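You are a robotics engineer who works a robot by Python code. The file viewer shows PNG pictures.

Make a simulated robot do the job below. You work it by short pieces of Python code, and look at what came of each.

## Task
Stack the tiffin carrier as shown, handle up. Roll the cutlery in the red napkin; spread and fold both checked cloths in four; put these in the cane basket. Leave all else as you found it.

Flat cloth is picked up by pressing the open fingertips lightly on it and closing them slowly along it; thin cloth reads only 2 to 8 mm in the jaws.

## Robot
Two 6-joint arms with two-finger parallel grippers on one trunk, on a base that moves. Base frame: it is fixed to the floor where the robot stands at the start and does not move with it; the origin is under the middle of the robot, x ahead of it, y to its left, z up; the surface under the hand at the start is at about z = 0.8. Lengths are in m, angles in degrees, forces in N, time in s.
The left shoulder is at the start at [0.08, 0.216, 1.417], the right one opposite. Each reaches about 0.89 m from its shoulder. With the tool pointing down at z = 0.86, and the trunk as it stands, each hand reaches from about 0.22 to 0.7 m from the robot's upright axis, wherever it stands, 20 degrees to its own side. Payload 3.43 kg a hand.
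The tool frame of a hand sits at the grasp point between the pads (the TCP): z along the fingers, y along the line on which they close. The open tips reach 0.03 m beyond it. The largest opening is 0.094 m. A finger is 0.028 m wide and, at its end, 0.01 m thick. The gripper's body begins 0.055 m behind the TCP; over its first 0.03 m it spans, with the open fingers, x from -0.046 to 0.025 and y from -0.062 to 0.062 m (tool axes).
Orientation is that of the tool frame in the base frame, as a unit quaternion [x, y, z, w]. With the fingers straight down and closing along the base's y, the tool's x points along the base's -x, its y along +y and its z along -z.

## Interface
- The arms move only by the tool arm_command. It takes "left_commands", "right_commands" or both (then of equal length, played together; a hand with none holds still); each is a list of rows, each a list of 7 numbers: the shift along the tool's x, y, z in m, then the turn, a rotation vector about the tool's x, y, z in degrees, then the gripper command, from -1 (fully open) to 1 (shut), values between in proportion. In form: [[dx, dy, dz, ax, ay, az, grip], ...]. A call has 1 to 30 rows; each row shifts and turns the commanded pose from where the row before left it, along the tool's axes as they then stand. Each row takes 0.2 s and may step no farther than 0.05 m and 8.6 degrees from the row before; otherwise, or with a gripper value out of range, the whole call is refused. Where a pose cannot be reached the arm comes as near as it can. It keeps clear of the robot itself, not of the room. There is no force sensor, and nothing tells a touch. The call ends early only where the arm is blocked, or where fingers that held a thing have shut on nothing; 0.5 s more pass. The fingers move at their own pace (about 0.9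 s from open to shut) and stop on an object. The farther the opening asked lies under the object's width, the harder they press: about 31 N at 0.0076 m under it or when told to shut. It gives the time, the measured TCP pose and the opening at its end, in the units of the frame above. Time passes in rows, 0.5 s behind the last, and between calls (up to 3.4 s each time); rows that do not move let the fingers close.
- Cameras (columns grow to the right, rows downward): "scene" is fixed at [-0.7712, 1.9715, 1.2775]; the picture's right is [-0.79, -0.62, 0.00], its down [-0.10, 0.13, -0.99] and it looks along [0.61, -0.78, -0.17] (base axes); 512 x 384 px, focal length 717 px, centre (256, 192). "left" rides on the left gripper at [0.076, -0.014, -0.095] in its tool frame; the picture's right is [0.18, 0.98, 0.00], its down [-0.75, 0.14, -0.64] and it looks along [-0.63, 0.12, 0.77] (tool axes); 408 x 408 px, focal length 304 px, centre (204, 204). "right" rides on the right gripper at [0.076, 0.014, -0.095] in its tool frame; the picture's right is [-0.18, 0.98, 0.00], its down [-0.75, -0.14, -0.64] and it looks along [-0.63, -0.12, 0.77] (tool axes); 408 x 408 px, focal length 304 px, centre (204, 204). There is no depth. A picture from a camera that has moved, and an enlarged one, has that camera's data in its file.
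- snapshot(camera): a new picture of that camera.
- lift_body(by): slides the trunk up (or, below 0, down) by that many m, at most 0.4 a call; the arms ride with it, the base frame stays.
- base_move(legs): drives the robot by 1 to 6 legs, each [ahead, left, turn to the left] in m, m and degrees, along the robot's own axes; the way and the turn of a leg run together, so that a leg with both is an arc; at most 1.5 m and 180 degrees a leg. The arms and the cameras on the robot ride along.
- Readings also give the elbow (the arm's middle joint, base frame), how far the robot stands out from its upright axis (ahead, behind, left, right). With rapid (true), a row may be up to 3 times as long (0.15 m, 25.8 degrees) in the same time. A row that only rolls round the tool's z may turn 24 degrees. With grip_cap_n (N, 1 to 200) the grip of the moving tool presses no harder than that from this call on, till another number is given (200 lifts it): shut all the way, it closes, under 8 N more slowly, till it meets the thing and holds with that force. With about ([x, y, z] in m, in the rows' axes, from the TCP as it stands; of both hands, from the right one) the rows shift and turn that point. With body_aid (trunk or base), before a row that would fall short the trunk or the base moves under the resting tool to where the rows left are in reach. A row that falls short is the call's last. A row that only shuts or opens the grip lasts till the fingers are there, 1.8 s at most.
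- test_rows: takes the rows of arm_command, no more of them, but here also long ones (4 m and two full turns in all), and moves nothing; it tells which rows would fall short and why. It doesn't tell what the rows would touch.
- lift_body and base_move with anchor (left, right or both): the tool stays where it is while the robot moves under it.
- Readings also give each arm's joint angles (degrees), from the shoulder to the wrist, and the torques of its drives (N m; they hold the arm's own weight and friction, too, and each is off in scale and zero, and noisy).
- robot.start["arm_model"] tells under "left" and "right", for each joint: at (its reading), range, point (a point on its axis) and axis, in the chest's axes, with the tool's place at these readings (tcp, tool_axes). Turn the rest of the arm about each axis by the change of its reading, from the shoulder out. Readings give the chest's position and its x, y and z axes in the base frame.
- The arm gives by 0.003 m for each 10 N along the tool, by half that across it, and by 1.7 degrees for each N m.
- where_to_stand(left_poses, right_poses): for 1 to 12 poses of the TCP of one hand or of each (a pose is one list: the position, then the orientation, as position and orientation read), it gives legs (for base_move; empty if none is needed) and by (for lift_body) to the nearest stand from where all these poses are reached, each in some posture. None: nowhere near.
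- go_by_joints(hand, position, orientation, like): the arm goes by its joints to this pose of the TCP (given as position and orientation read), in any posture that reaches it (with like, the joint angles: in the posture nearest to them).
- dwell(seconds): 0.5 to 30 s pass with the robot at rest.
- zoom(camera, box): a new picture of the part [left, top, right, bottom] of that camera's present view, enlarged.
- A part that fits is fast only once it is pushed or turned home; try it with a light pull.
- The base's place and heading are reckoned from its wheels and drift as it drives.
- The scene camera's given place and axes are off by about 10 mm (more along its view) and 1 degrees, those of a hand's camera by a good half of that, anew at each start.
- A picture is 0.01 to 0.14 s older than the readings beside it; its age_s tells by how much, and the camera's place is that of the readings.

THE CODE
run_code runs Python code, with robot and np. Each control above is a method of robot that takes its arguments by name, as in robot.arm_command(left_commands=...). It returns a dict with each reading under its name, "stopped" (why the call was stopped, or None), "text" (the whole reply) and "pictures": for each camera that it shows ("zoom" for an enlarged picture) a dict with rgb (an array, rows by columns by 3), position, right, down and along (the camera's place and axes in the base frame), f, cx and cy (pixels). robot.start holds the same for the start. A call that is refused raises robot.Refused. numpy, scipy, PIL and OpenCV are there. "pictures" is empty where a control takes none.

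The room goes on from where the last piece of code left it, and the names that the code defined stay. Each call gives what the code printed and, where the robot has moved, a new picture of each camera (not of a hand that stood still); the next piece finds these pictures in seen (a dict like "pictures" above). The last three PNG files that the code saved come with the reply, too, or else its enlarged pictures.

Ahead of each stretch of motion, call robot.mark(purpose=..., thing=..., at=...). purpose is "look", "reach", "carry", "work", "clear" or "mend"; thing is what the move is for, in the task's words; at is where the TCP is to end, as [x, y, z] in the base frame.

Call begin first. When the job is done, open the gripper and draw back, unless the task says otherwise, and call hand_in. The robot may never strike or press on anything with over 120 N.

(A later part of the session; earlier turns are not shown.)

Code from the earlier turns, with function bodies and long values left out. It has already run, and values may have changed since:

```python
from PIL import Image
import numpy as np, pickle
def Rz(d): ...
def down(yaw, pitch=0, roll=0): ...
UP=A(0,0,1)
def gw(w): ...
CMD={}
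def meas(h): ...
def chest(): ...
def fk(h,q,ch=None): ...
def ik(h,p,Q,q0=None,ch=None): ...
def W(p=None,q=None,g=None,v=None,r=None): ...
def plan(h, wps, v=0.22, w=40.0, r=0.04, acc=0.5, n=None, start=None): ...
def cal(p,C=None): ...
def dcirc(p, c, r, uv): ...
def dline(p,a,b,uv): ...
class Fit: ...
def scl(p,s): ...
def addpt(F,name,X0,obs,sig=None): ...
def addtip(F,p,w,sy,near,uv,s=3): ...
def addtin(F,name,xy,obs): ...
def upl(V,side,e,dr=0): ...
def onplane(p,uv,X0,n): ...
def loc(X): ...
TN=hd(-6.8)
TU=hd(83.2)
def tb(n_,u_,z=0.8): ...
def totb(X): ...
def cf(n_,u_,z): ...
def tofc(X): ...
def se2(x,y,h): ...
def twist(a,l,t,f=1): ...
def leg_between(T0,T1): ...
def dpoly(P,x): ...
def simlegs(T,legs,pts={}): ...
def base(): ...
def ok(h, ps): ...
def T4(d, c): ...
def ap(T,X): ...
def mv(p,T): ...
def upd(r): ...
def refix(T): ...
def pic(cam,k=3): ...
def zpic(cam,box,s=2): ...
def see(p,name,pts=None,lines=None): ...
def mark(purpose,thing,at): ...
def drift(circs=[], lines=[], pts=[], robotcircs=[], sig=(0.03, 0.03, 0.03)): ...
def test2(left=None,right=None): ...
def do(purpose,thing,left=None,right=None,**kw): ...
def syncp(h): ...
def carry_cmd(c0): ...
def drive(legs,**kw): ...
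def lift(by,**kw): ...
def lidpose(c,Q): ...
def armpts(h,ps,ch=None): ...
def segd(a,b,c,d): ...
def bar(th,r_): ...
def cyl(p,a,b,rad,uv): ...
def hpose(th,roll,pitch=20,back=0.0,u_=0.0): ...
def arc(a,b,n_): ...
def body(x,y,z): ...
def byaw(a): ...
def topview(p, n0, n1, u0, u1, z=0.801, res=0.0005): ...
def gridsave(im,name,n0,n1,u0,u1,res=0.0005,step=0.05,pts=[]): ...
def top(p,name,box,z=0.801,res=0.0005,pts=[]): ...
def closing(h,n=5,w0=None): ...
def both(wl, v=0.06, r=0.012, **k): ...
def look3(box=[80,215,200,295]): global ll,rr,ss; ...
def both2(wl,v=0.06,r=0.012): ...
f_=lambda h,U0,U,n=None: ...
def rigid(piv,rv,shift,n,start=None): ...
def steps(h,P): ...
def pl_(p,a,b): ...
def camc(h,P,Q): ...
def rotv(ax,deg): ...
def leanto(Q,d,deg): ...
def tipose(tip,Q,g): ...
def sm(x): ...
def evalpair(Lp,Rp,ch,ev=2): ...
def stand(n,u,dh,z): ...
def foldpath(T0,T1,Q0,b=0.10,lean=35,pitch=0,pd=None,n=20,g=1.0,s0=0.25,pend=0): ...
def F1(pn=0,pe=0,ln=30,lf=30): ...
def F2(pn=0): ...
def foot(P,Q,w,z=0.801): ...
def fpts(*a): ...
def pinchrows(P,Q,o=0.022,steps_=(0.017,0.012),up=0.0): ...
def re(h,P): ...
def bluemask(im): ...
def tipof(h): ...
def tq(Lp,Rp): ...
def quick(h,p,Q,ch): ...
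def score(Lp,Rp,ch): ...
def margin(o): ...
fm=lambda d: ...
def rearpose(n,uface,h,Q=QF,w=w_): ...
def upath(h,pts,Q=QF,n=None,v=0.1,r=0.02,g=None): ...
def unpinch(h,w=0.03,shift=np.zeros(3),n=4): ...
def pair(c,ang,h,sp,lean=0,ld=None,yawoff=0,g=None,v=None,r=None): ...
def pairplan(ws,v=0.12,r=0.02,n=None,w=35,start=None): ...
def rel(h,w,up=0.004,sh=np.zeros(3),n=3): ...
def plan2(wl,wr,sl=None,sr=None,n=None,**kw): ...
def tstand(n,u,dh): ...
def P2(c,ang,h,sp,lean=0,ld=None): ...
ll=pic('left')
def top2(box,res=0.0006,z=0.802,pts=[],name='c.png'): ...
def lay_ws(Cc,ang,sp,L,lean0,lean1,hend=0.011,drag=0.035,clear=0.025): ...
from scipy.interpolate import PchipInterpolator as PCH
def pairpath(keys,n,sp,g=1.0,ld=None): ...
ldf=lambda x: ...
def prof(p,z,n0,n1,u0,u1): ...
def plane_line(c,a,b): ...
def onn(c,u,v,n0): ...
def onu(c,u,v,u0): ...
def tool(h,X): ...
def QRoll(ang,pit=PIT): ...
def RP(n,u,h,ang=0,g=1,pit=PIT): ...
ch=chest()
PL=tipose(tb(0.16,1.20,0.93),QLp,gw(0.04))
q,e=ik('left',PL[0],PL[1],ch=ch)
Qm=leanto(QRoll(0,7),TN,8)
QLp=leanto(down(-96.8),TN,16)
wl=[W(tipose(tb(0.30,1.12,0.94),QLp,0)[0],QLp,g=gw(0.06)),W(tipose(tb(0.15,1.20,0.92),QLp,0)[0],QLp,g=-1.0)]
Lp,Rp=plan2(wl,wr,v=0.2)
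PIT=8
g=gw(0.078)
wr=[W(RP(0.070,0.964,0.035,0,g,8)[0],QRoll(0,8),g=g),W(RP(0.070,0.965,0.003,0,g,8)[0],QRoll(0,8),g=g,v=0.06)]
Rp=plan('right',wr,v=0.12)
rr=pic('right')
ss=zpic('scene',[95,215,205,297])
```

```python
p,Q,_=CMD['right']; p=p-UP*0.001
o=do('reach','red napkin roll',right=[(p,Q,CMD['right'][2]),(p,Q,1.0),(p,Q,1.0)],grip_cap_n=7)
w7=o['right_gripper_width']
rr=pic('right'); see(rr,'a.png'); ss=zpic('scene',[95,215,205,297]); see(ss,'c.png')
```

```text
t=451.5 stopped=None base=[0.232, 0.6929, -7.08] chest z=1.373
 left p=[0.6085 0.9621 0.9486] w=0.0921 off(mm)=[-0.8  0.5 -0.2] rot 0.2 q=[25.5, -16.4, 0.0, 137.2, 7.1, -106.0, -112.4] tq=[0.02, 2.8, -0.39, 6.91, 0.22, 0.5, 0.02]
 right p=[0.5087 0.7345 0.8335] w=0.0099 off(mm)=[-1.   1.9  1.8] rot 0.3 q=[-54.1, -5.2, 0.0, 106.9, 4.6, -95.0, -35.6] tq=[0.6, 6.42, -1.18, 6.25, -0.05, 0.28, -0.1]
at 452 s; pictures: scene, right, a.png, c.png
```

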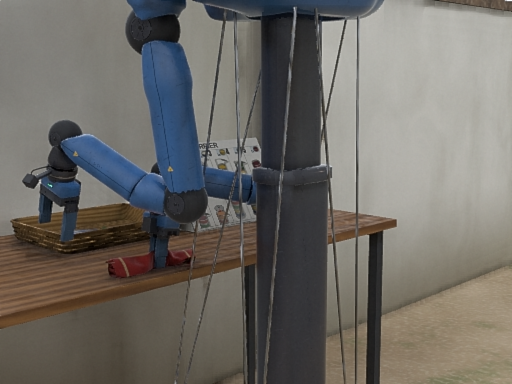

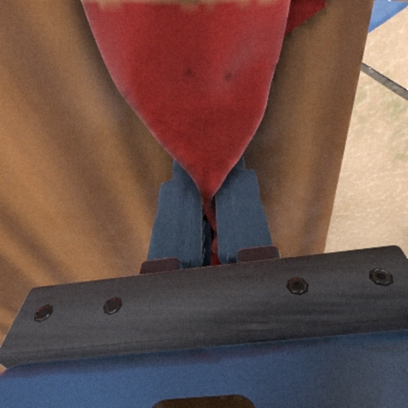

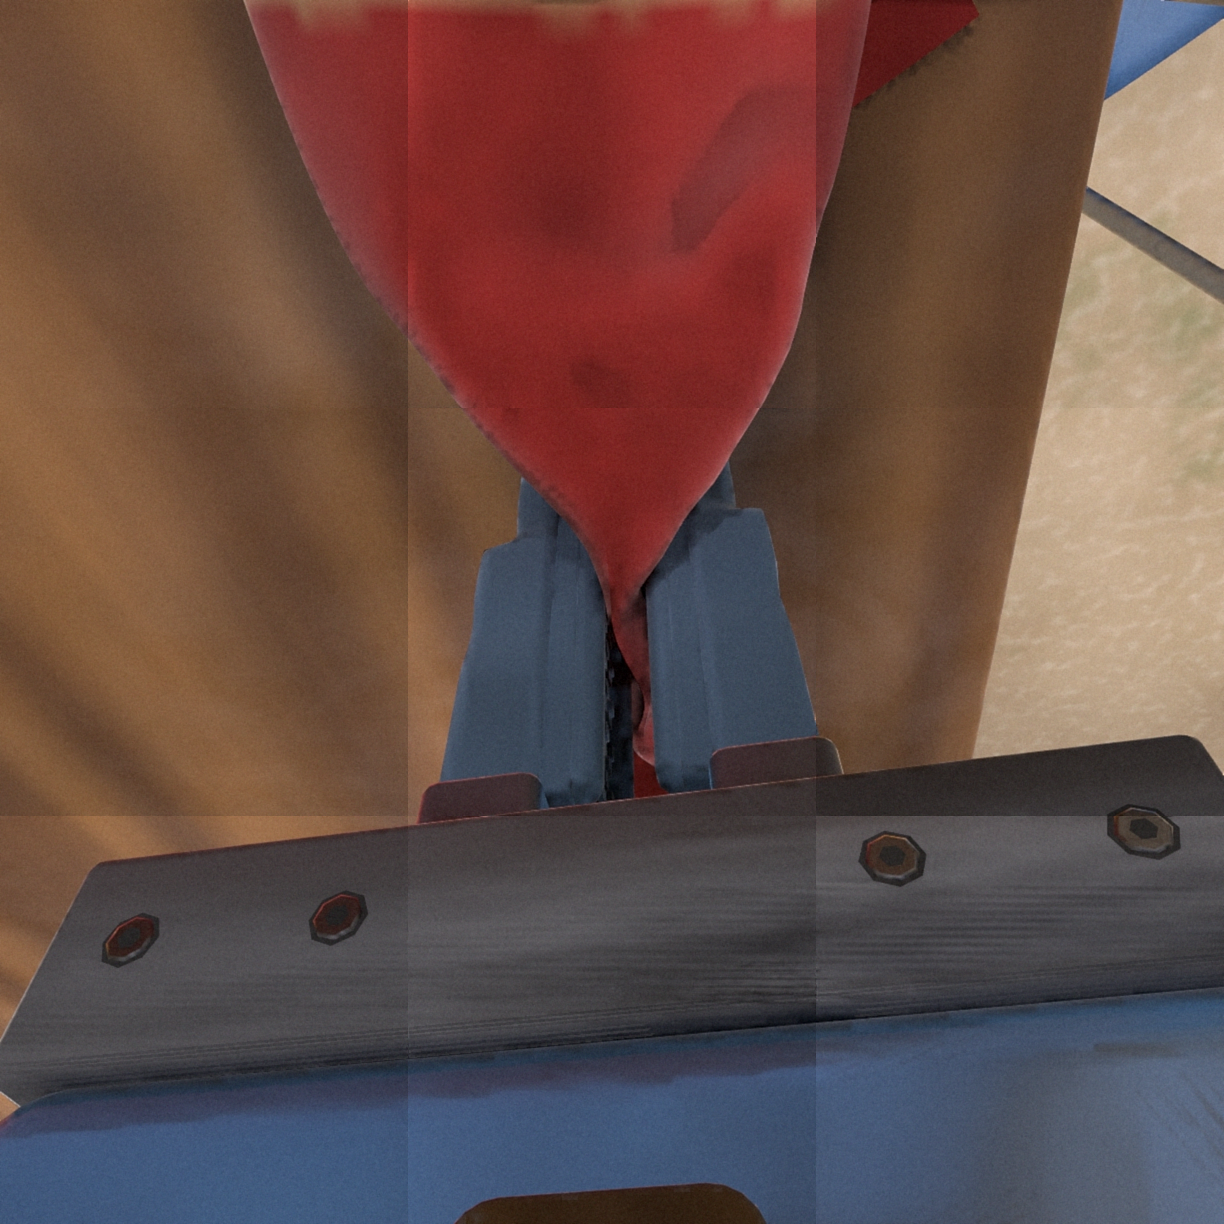

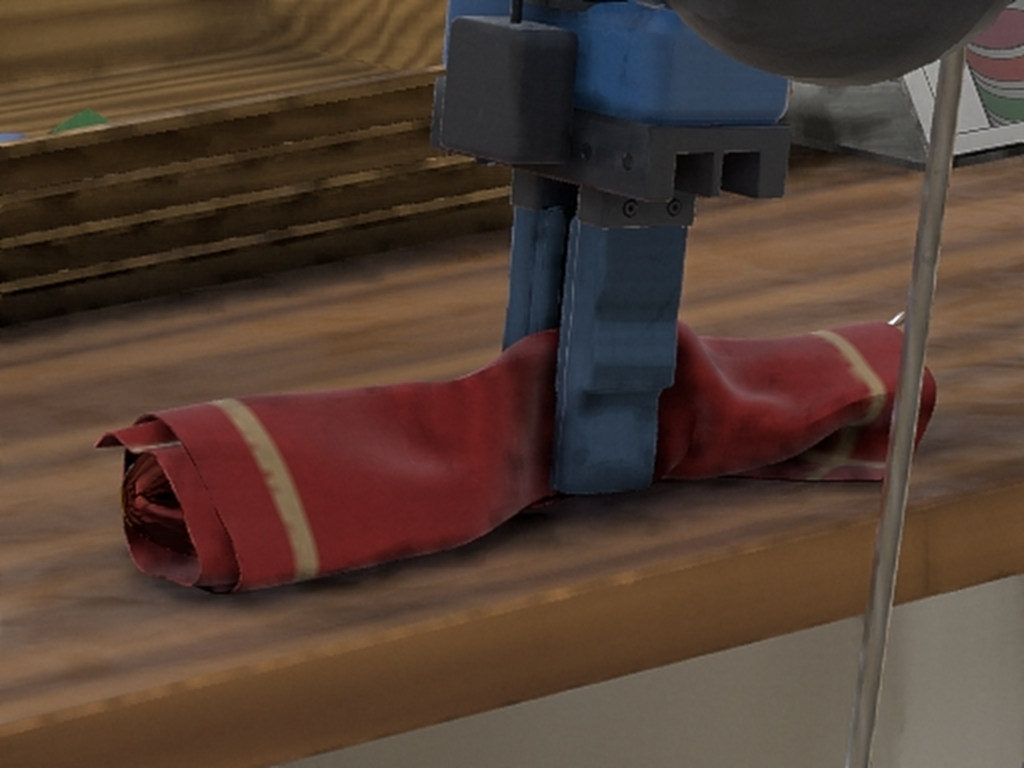

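```python
p,Q,_=CMD['right']
Rp=[(p,Q,1.0),(p+UP*0.005,Q,1.0),(p+UP*0.015+TN*0.002,Q,1.0),(p+UP*0.028+TN*0.006,Q,1.0)]
o=do('carry','red napkin roll',right=Rp,grip_cap_n=22)
rr=pic('right'); see(rr,'a.png'); ss=zpic('scene',[95,210,211,297]); see(ss,'c.png')
```

```text
t=452.9 stopped=None base=[0.232, 0.6928, -7.08] chest z=1.373
 left p=[0.6087 0.9621 0.9485] w=0.0921 off(mm)=[-0.6  0.5 -0.3] rot 0.2 q=[25.5, -16.4, 0.0, 137.2, 7.1, -106.0, -112.4] tq=[-0.12, 2.68, -0.46, 6.93, 0.22, 0.43, 0.08]
 right p=[0.5146 0.733  0.8612] w=0.0082 off(mm)=[-1.1  1.1  1.5] rot 0.1 q=[-53.1, -4.1, 0.0, 110.7, 5.0, -100.2, -36.2] tq=[-0.47, 8.55, -1.15, 7.75, -0.02, 0.21, 0.03]
at 453 s; pictures: scene, right, a.png, c.png
```

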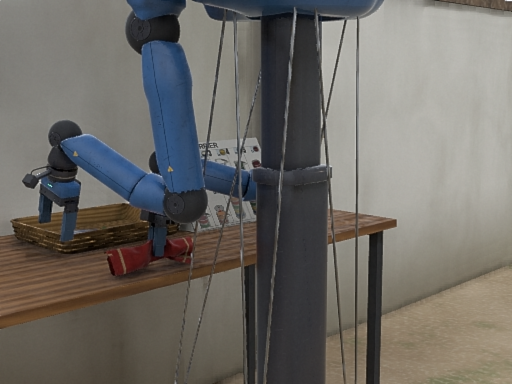

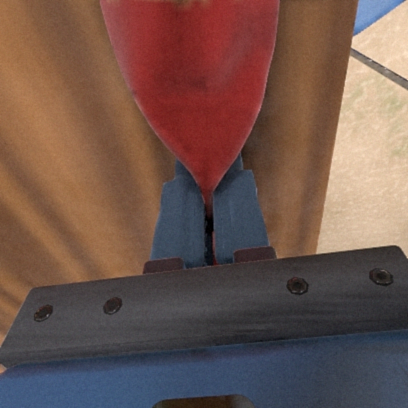

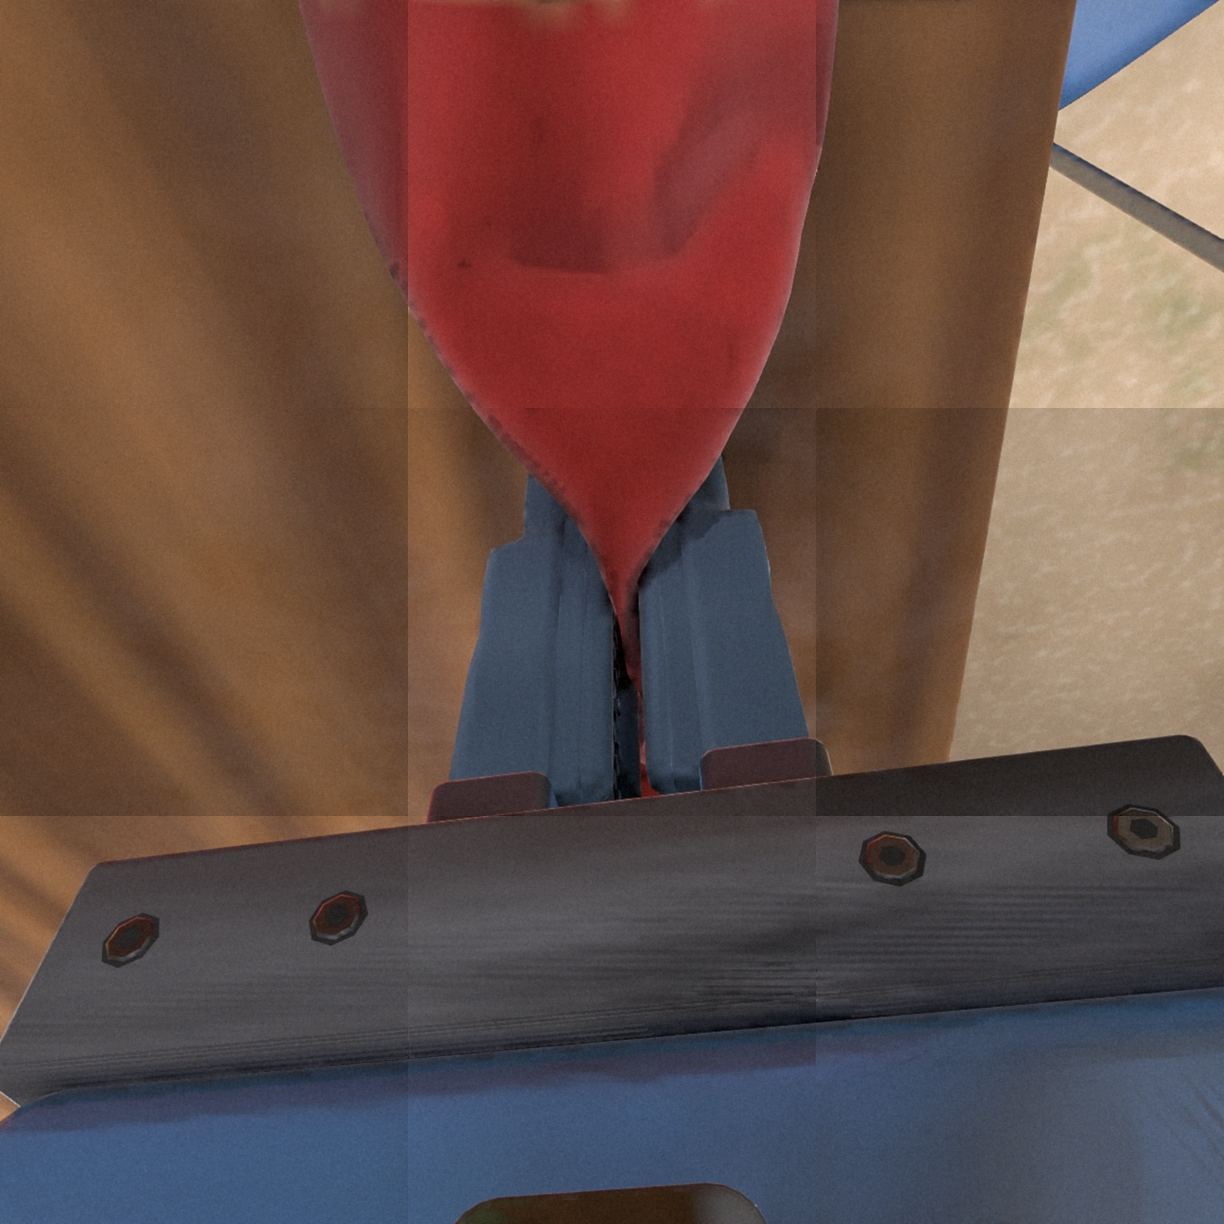

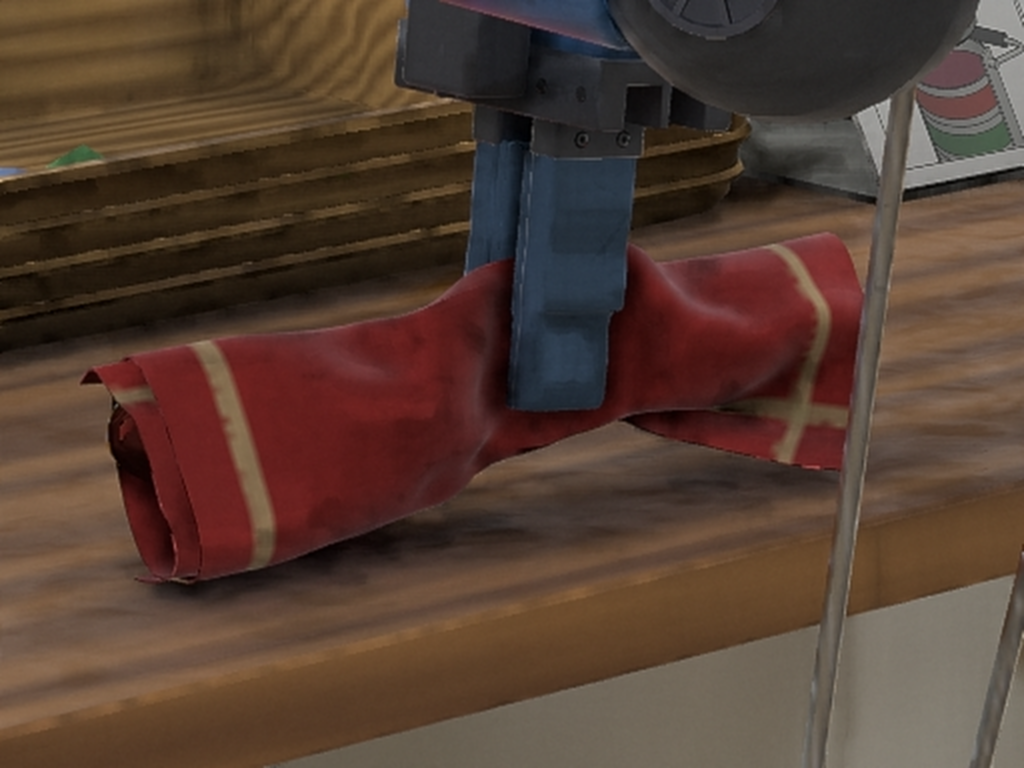

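```python
def rollpath(keys,n,g=1.0):
    K=np.array(keys,float); f=PCH(K[:,0],K[:,1:],axis=0)
    return [RP(*f(t)[:3],f(t)[3],g,8) for t in np.linspace(K[0,0],K[-1,0],n+1)[1:]]
t0=totb(tipof('right')); print(t0)
keysR=[(0,t0[0],t0[1],t0[2]-0.8,0),(0.18,0.12,0.958,0.07,-2),(0.42,0.225,0.90,0.12,-24),(0.72,0.38,0.81,0.135,-64),(1,0.478,0.772,0.115,-90)]
Rp=rollpath(keysR,22)
print(test2(None,Rp),steps('right',Rp))
q=None;o_=[]
for P in Rp[::3]:
    q,e=ik('right',P[0],P[1],q0=q,ch=chest()); o_.append((round(q[0]),round(q[5]),round(e,1)))
print(o_)
```

```text
[0.076 0.965 0.83 ]
True (np.float64(0.02903311639249247), np.float64(6.609748995996413))
[(-52, -102, 0.0), (-46, -107, 0.0), (-38, -112, 0.0), (-29, -114, 0.0), (-20, -112, 0.0), (-15, -108, 0.0), (-12, -102, 0.0), (-10, -94, 0.0)]
at 453 s; pictures: scene
```

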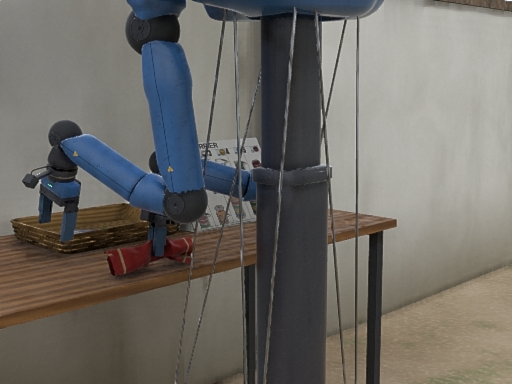

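```python
o=do('carry','red napkin roll',right=Rp[:7],grip_cap_n=22)
rr=pic('right'); see(rr,'a.png'); ss=zpic('scene',[80,180,220,285]); see(ss,'c.png'); print(totb(tipof('right')))
```

```text
t=455.0 stopped=None base=[0.232, 0.6928, -7.08] chest z=1.373
 left p=[0.6088 0.9619 0.9484] w=0.0921 off(mm)=[-0.5  0.3 -0.4] rot 0.2 q=[25.5, -16.4, 0.0, 137.2, 7.1, -106.0, -112.4] tq=[-0.07, 2.61, -0.32, 7.07, 0.19, 0.43, 0.08]
 right p=[0.6094 0.6864 0.934 ] w=0.0075 off(mm)=[-0.6  1.   1.1] rot 0.3 q=[-38.1, 5.7, 0.0, 113.3, 5.6, -112.9, -37.5] tq=[-0.58, 12.13, -0.91, 7.9, 0.0, 0.2, 0.01]
[0.1761 0.9298 0.9032]
at 455 s; pictures: scene, right, a.png, c.png
```

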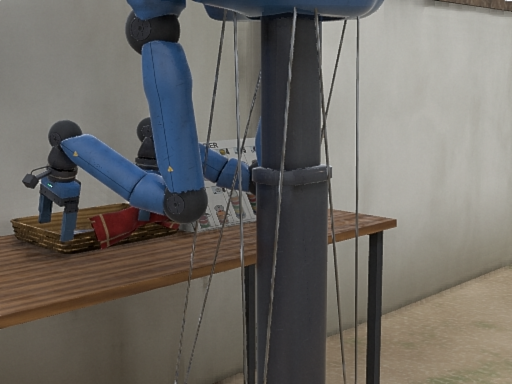

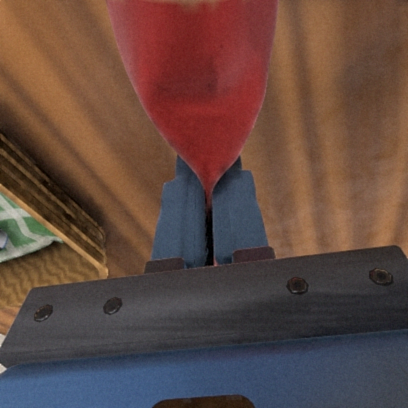

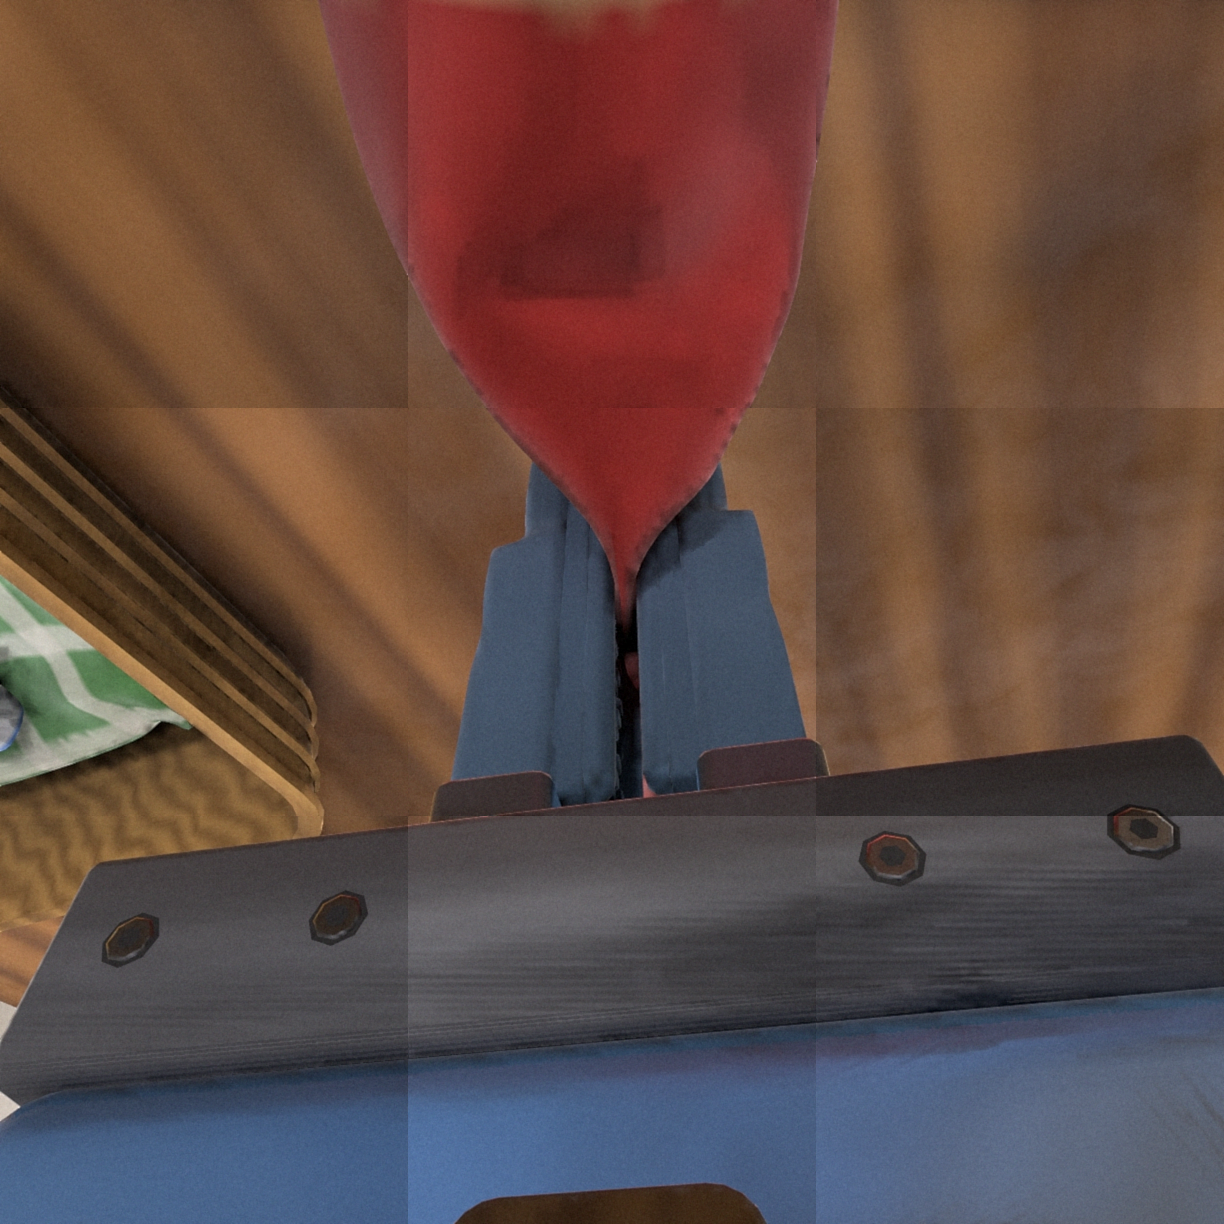

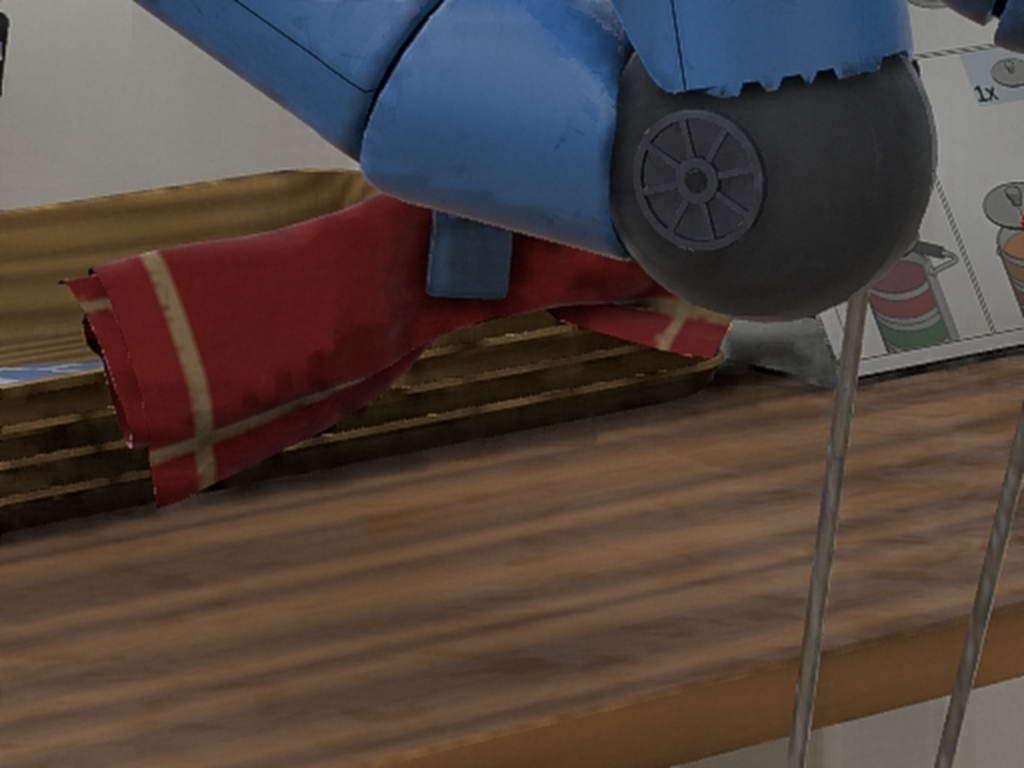

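```python
cs=cal(ss); t0=totb(tipof('right'))
print('tail corner',onn(cs,160,505,0.195),'right flap',onn(cs,720,357,0.155))
fR=PCH(np.array(keysR)[:,0],np.array(keysR)[:,1:],axis=0); a0=float(fR(7/22)[3])
keysS=[(0,t0[0],t0[1],t0[2]-0.8,a0),(0.25,0.275,0.875,0.132,-31),(0.6,0.40,0.785,0.148,-66),(0.85,0.465,0.738,0.13,-87),(1,0.477,0.727,0.095,-90)]
Rp=rollpath(keysS,18)
ok=test2(None,Rp); print(ok,steps('right',Rp))
q=None;o_=[]
for P in Rp[::2]:
    q,e=ik('right',P[0],P[1],q0=q,ch=chest()); J=fk('right',q,chest())[2]; o_.append((round(q[5]),round(e,1),totb(J[3]).round(2).tolist(),totb(J[5]).round(2).tolist()))
print(*o_,sep='\n')
s0=pic('scene'); see(s0,'c.png')
```

```text
tail corner [0.195  1.0491 0.843 ] right flap [0.155  0.8298 0.8687]
True (np.float64(0.026376398368844093), np.float64(5.87390909380626))
(-113, 0.0, [-0.05, 0.72, 1.02], [0.19, 0.89, 1.14])
(-115, 0.0, [-0.03, 0.73, 1.03], [0.23, 0.86, 1.16])
(-114, 0.0, [0.0, 0.73, 1.03], [0.27, 0.84, 1.17])
(-113, 0.0, [0.03, 0.72, 1.04], [0.3, 0.82, 1.17])
(-111, 0.0, [0.05, 0.72, 1.06], [0.34, 0.79, 1.18])
(-109, 0.0, [0.08, 0.71, 1.07], [0.37, 0.77, 1.18])
(-105, 0.0, [0.1, 0.71, 1.09], [0.41, 0.75, 1.18])
(-100, 0.0, [0.12, 0.7, 1.1], [0.43, 0.74, 1.16])
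(-95, 0.0, [0.13, 0.7, 1.11], [0.44, 0.73, 1.14])
at 455 s; pictures: scene, c.png
```

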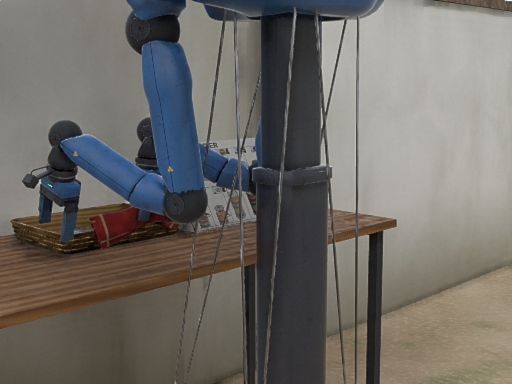

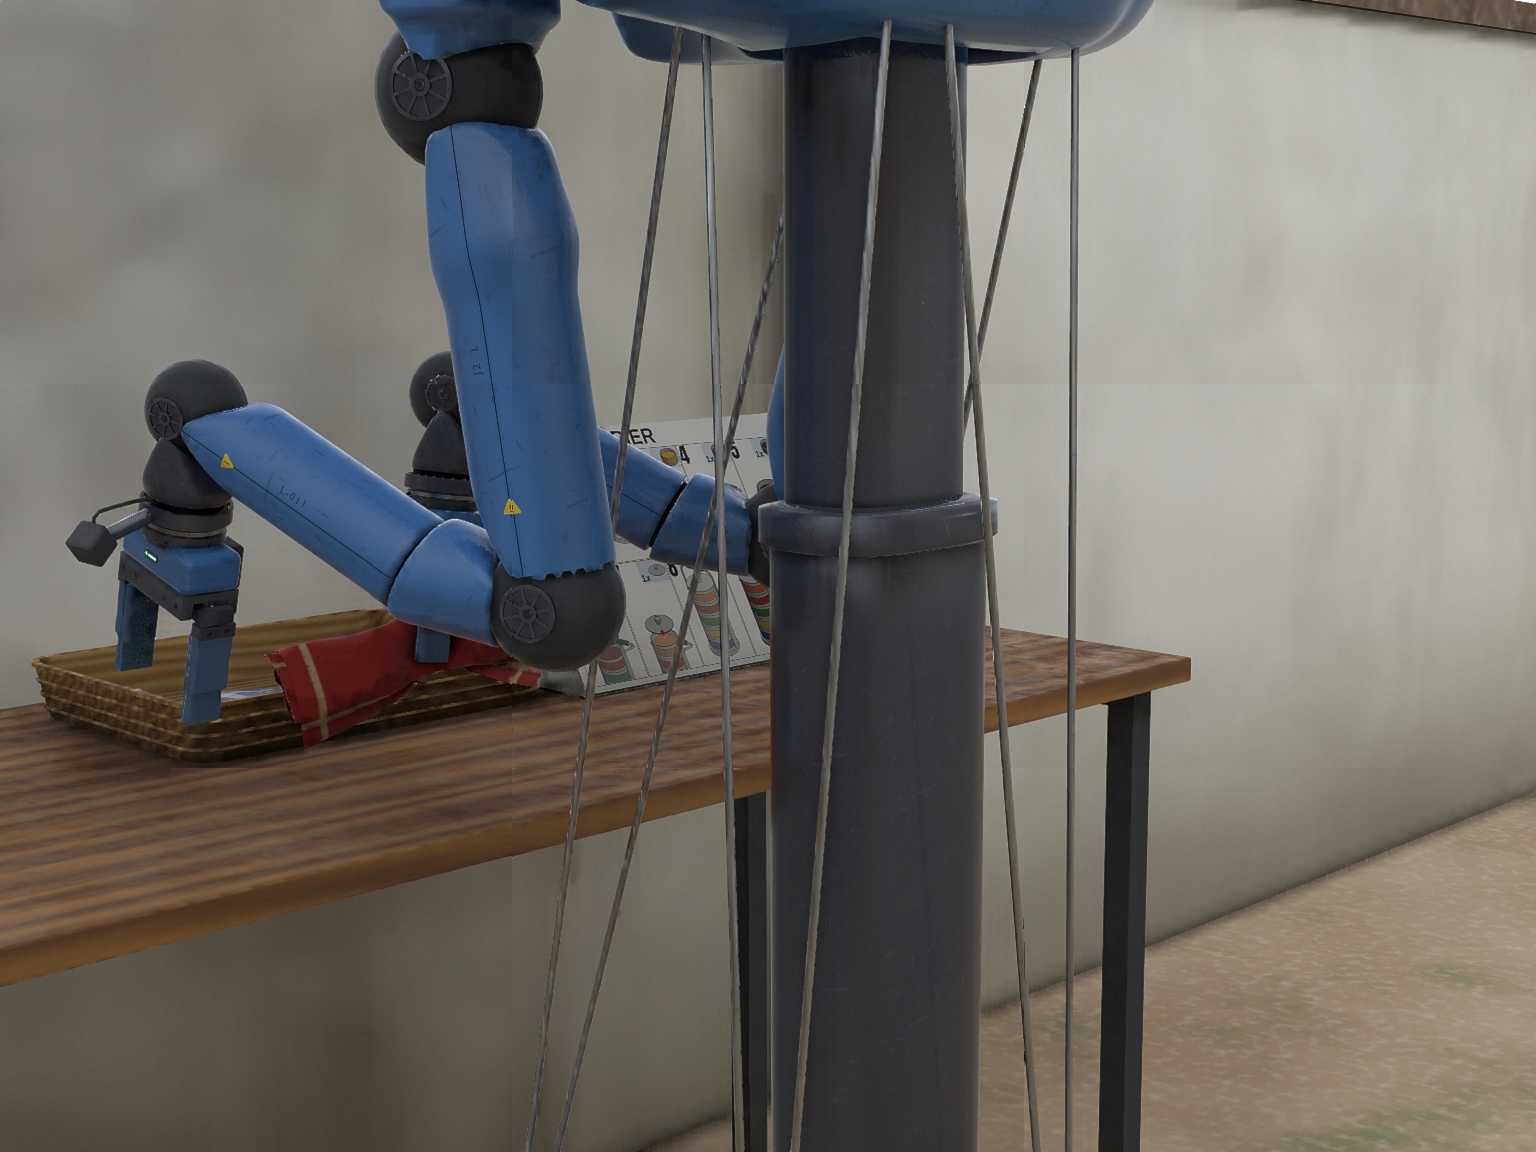

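```python
o=do('carry','red napkin roll',right=Rp,grip_cap_n=22)
rr=pic('right'); see(rr,'a.png'); ss=zpic('scene',[70,160,210,265]); see(ss,'c.png'); print(totb(tipof('right')))
```

```text
t=459.3 stopped=None base=[0.232, 0.6928, -7.08] chest z=1.373
 left p=[0.6086 0.9619 0.9485] w=0.0921 off(mm)=[-0.7  0.3 -0.3] rot 0.2 q=[25.5, -16.4, 0.0, 137.2, 7.1, -106.0, -112.4] tq=[0.17, 2.9, -0.38, 7.0, 0.22, 0.45, 0.03]
 right p=[0.8805 0.4545 0.9256] w=0.0065 off(mm)=[-1.5  1.8  0.9] rot 0.4 q=[-6.0, 37.1, 0.0, 63.6, -1.0, -92.5, 5.3] tq=[-0.6, 20.36, -0.69, 7.62, -0.16, 0.28, -0.04]
[0.477 0.727 0.895]
at 461 s; pictures: scene, right, a.png, c.png
```

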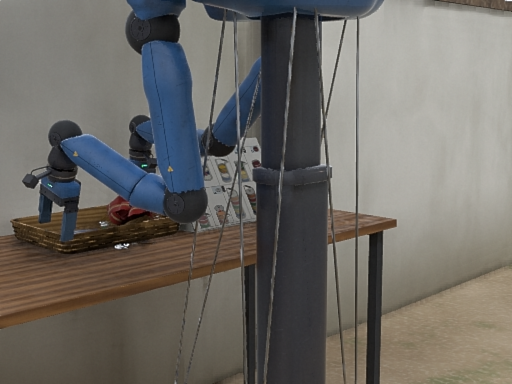

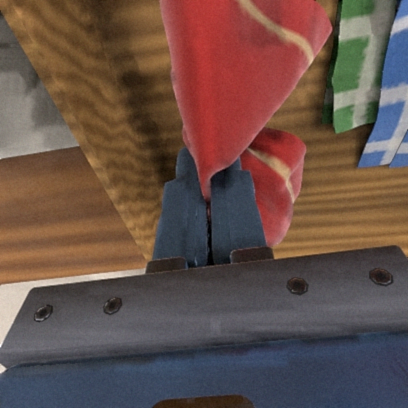

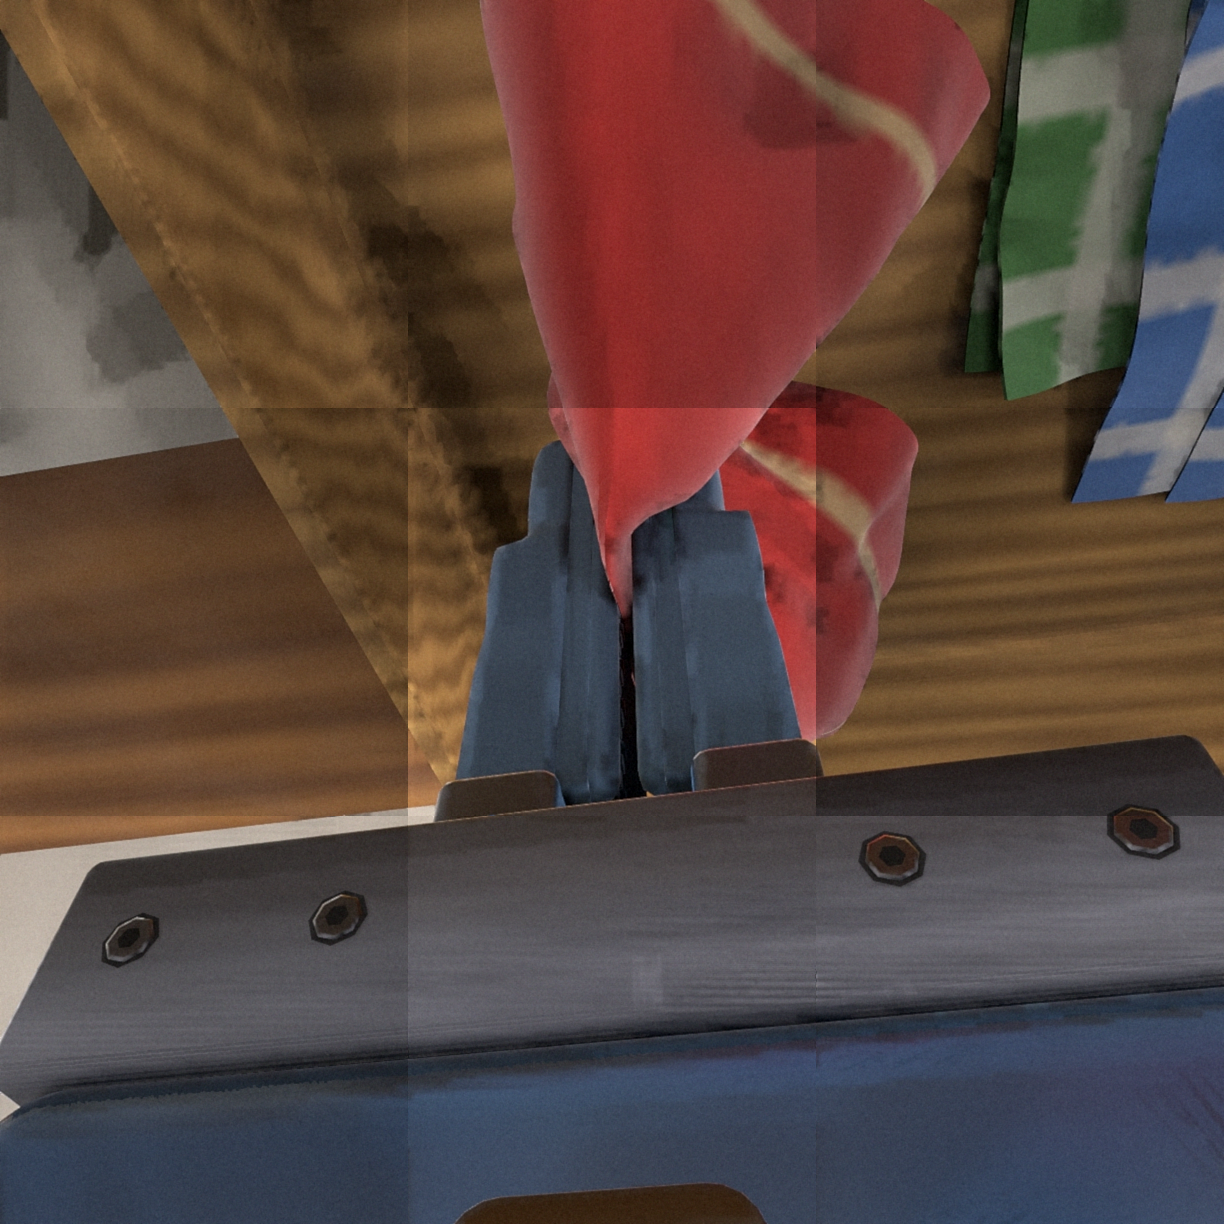

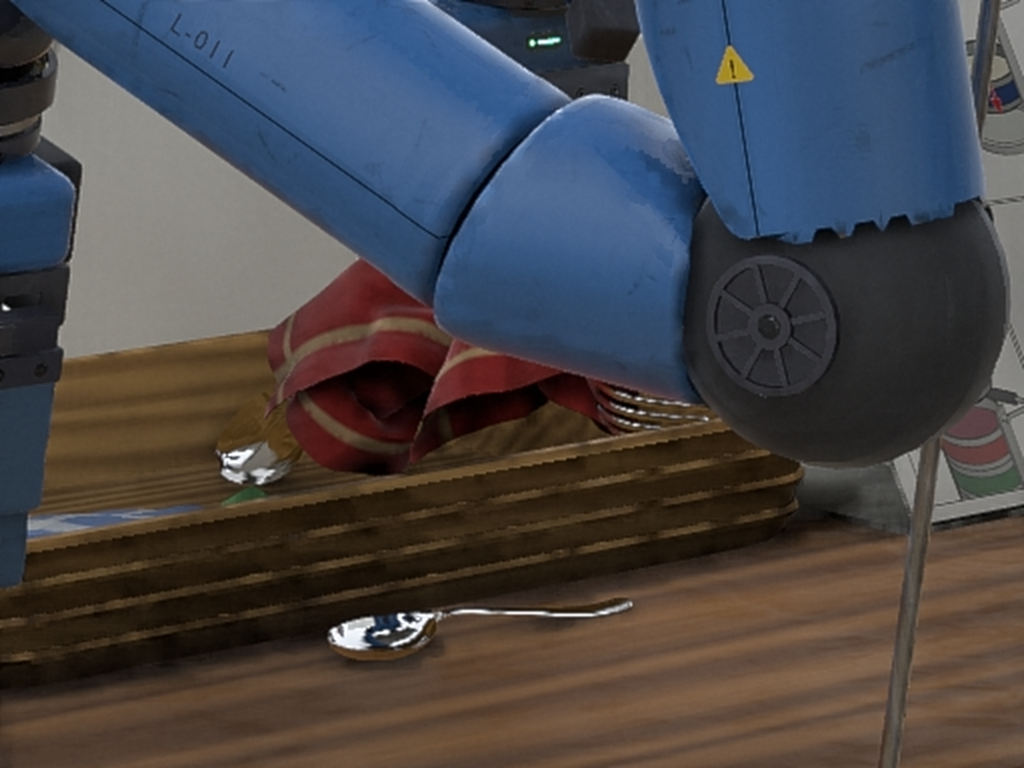

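```python
ss=zpic('scene',[85,185,185,260]); see(ss,'c.png'); ll=pic('left'); see(ll,'b.png')
cs=cal(ss)
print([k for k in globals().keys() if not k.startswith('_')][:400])
```

```text
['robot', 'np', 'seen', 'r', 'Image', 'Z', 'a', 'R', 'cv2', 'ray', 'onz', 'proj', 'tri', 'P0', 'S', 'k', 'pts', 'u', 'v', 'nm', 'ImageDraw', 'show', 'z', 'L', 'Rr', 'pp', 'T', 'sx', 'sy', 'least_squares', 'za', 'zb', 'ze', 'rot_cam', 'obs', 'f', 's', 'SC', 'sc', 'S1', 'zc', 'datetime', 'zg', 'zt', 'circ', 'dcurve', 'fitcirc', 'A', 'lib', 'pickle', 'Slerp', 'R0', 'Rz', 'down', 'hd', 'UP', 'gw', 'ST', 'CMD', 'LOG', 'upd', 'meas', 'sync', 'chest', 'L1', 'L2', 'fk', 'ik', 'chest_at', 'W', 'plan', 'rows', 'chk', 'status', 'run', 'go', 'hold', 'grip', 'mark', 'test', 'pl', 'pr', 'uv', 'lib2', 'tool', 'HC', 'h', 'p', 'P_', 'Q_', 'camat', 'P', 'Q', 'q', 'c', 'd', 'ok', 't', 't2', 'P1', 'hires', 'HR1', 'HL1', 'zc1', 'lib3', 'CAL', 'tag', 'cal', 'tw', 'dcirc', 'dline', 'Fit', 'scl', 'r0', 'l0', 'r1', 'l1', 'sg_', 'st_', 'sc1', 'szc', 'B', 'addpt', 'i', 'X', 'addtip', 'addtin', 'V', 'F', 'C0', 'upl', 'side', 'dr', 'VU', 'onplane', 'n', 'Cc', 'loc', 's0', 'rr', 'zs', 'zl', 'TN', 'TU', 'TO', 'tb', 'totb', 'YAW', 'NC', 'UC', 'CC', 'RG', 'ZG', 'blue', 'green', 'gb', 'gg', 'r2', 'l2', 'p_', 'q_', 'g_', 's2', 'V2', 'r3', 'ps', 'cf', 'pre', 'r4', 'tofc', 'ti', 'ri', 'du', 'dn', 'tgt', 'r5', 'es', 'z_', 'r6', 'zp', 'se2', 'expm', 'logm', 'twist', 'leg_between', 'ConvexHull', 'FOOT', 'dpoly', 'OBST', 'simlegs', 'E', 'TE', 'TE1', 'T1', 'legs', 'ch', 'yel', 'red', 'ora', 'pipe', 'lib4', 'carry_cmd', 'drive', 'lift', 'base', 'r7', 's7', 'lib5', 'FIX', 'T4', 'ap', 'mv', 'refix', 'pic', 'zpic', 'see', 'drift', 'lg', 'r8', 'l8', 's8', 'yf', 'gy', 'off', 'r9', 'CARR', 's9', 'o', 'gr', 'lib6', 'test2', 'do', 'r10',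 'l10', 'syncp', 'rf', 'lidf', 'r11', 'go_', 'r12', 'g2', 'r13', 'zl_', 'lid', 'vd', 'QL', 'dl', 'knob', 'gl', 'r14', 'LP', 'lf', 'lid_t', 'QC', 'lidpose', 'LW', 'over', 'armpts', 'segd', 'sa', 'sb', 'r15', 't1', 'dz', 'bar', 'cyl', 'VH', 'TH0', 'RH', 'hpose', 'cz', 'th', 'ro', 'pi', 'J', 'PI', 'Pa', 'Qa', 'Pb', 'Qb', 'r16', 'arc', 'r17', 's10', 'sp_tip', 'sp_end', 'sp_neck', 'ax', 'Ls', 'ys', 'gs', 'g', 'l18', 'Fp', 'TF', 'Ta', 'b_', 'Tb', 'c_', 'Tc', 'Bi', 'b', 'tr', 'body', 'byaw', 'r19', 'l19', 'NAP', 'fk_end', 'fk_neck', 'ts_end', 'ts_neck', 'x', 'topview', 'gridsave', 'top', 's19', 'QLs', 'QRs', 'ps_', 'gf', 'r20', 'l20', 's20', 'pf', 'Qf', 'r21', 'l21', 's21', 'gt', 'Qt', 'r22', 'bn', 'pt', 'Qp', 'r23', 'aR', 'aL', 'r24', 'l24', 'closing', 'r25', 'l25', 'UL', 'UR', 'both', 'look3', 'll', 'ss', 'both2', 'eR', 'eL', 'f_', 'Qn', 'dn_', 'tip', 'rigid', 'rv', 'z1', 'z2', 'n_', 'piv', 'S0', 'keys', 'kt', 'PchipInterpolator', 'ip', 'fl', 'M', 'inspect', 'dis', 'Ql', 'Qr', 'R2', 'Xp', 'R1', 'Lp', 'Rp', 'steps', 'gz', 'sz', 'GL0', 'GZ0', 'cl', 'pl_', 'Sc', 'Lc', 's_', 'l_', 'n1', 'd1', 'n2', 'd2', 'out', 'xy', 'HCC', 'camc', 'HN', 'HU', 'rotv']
at 461 s; pictures: c.png, b.png
```

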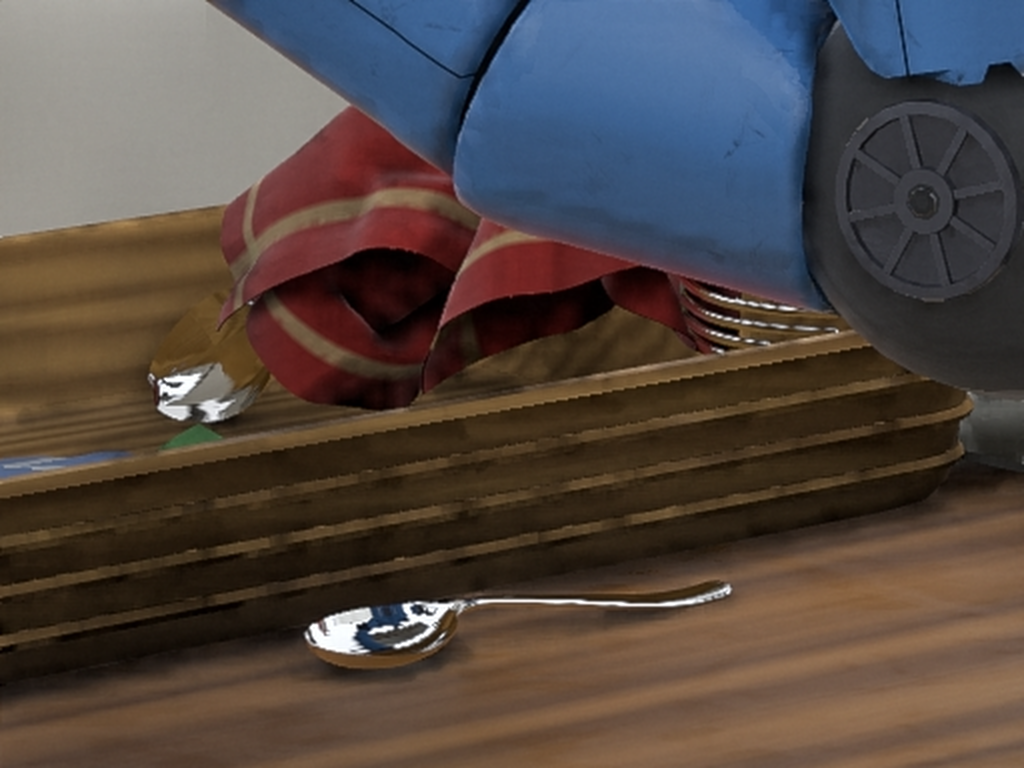

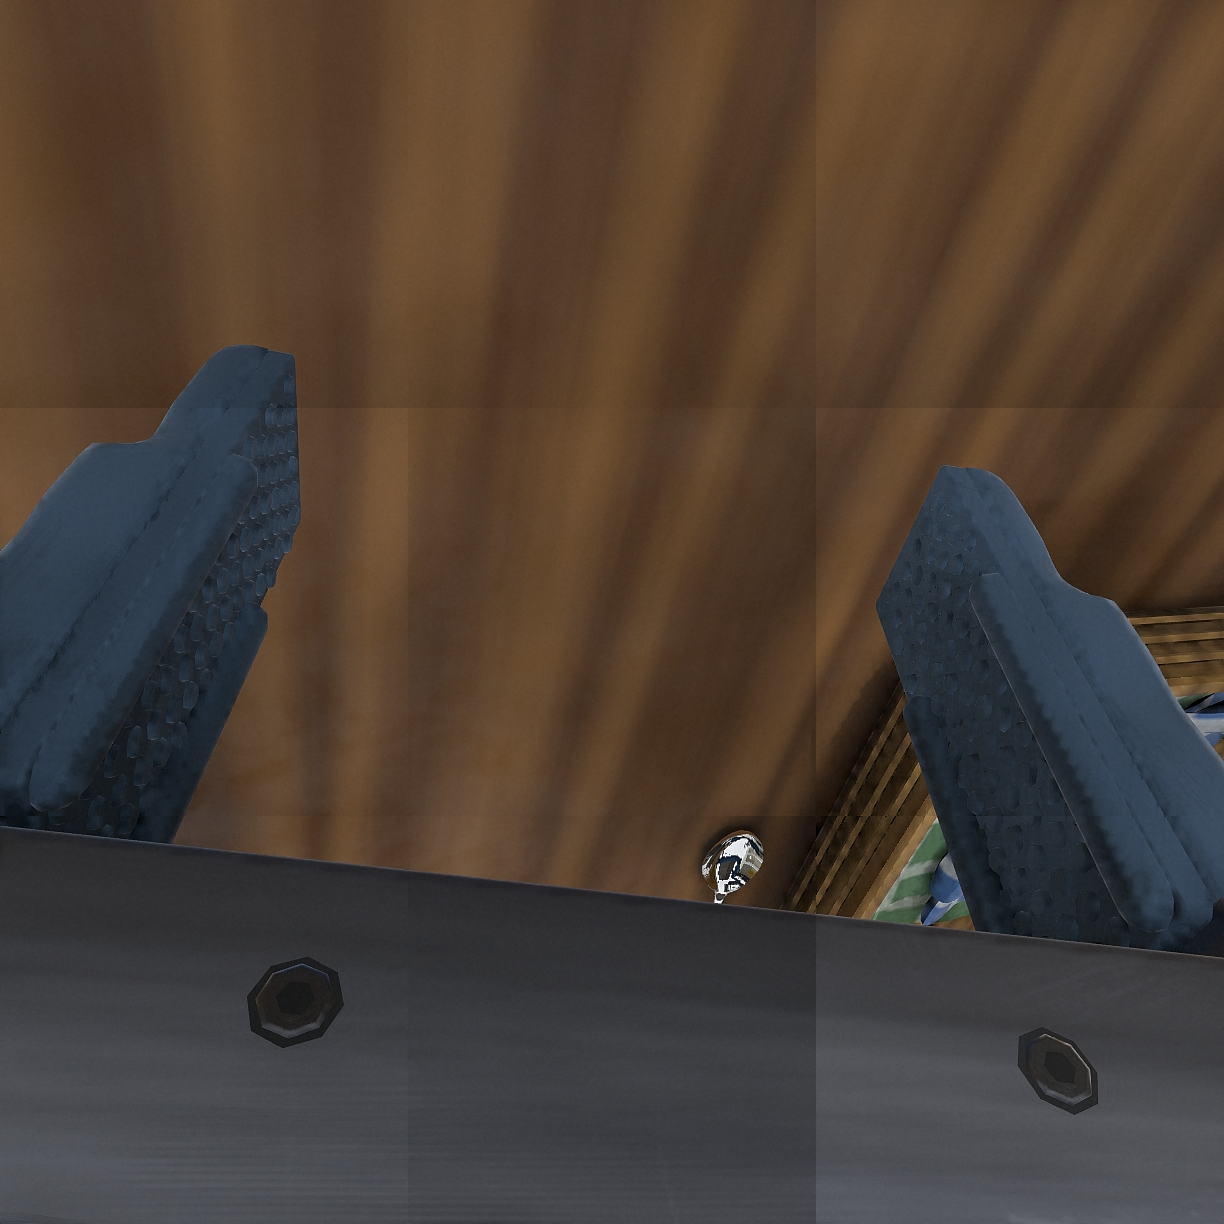

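```python
import inspect
look3([40,170,240,320])
for nm in ['sp_tip','sp_end','sp_neck','fk_end','fk_neck','ts_end','ts_neck']:
    print(nm, np.round(globals()[nm][0],3))
print(meas('right'), meas('left'))
```

```text
sp_tip [ 0.38  -0.118  0.814]
sp_end [0.415 0.068 0.802]
sp_neck [ 0.395 -0.056  0.815]
fk_end [0.508 0.528 0.802]
fk_neck [0.492 0.417 0.811]
ts_end [0.533 0.271 0.802]
ts_neck [0.618 0.243 0.812]
(array([0.8805, 0.4545, 0.9256]), Rotation.from_matrix(array([[-0.9831,  0.1146,  0.1429],
                            [ 0.1129,  0.9934, -0.0199],
                            [-0.1442, -0.0034, -0.9895]]))) (array([0.6086, 0.9619, 0.9485]), Rotation.from_matrix(array([[ 0.1222,  0.9537,  0.2747],
                            [ 0.9925, -0.1176, -0.0335],
                            [ 0.0003,  0.2767, -0.961 ]])))
at 461 s; pictures: a.png, b.png, c.png
```

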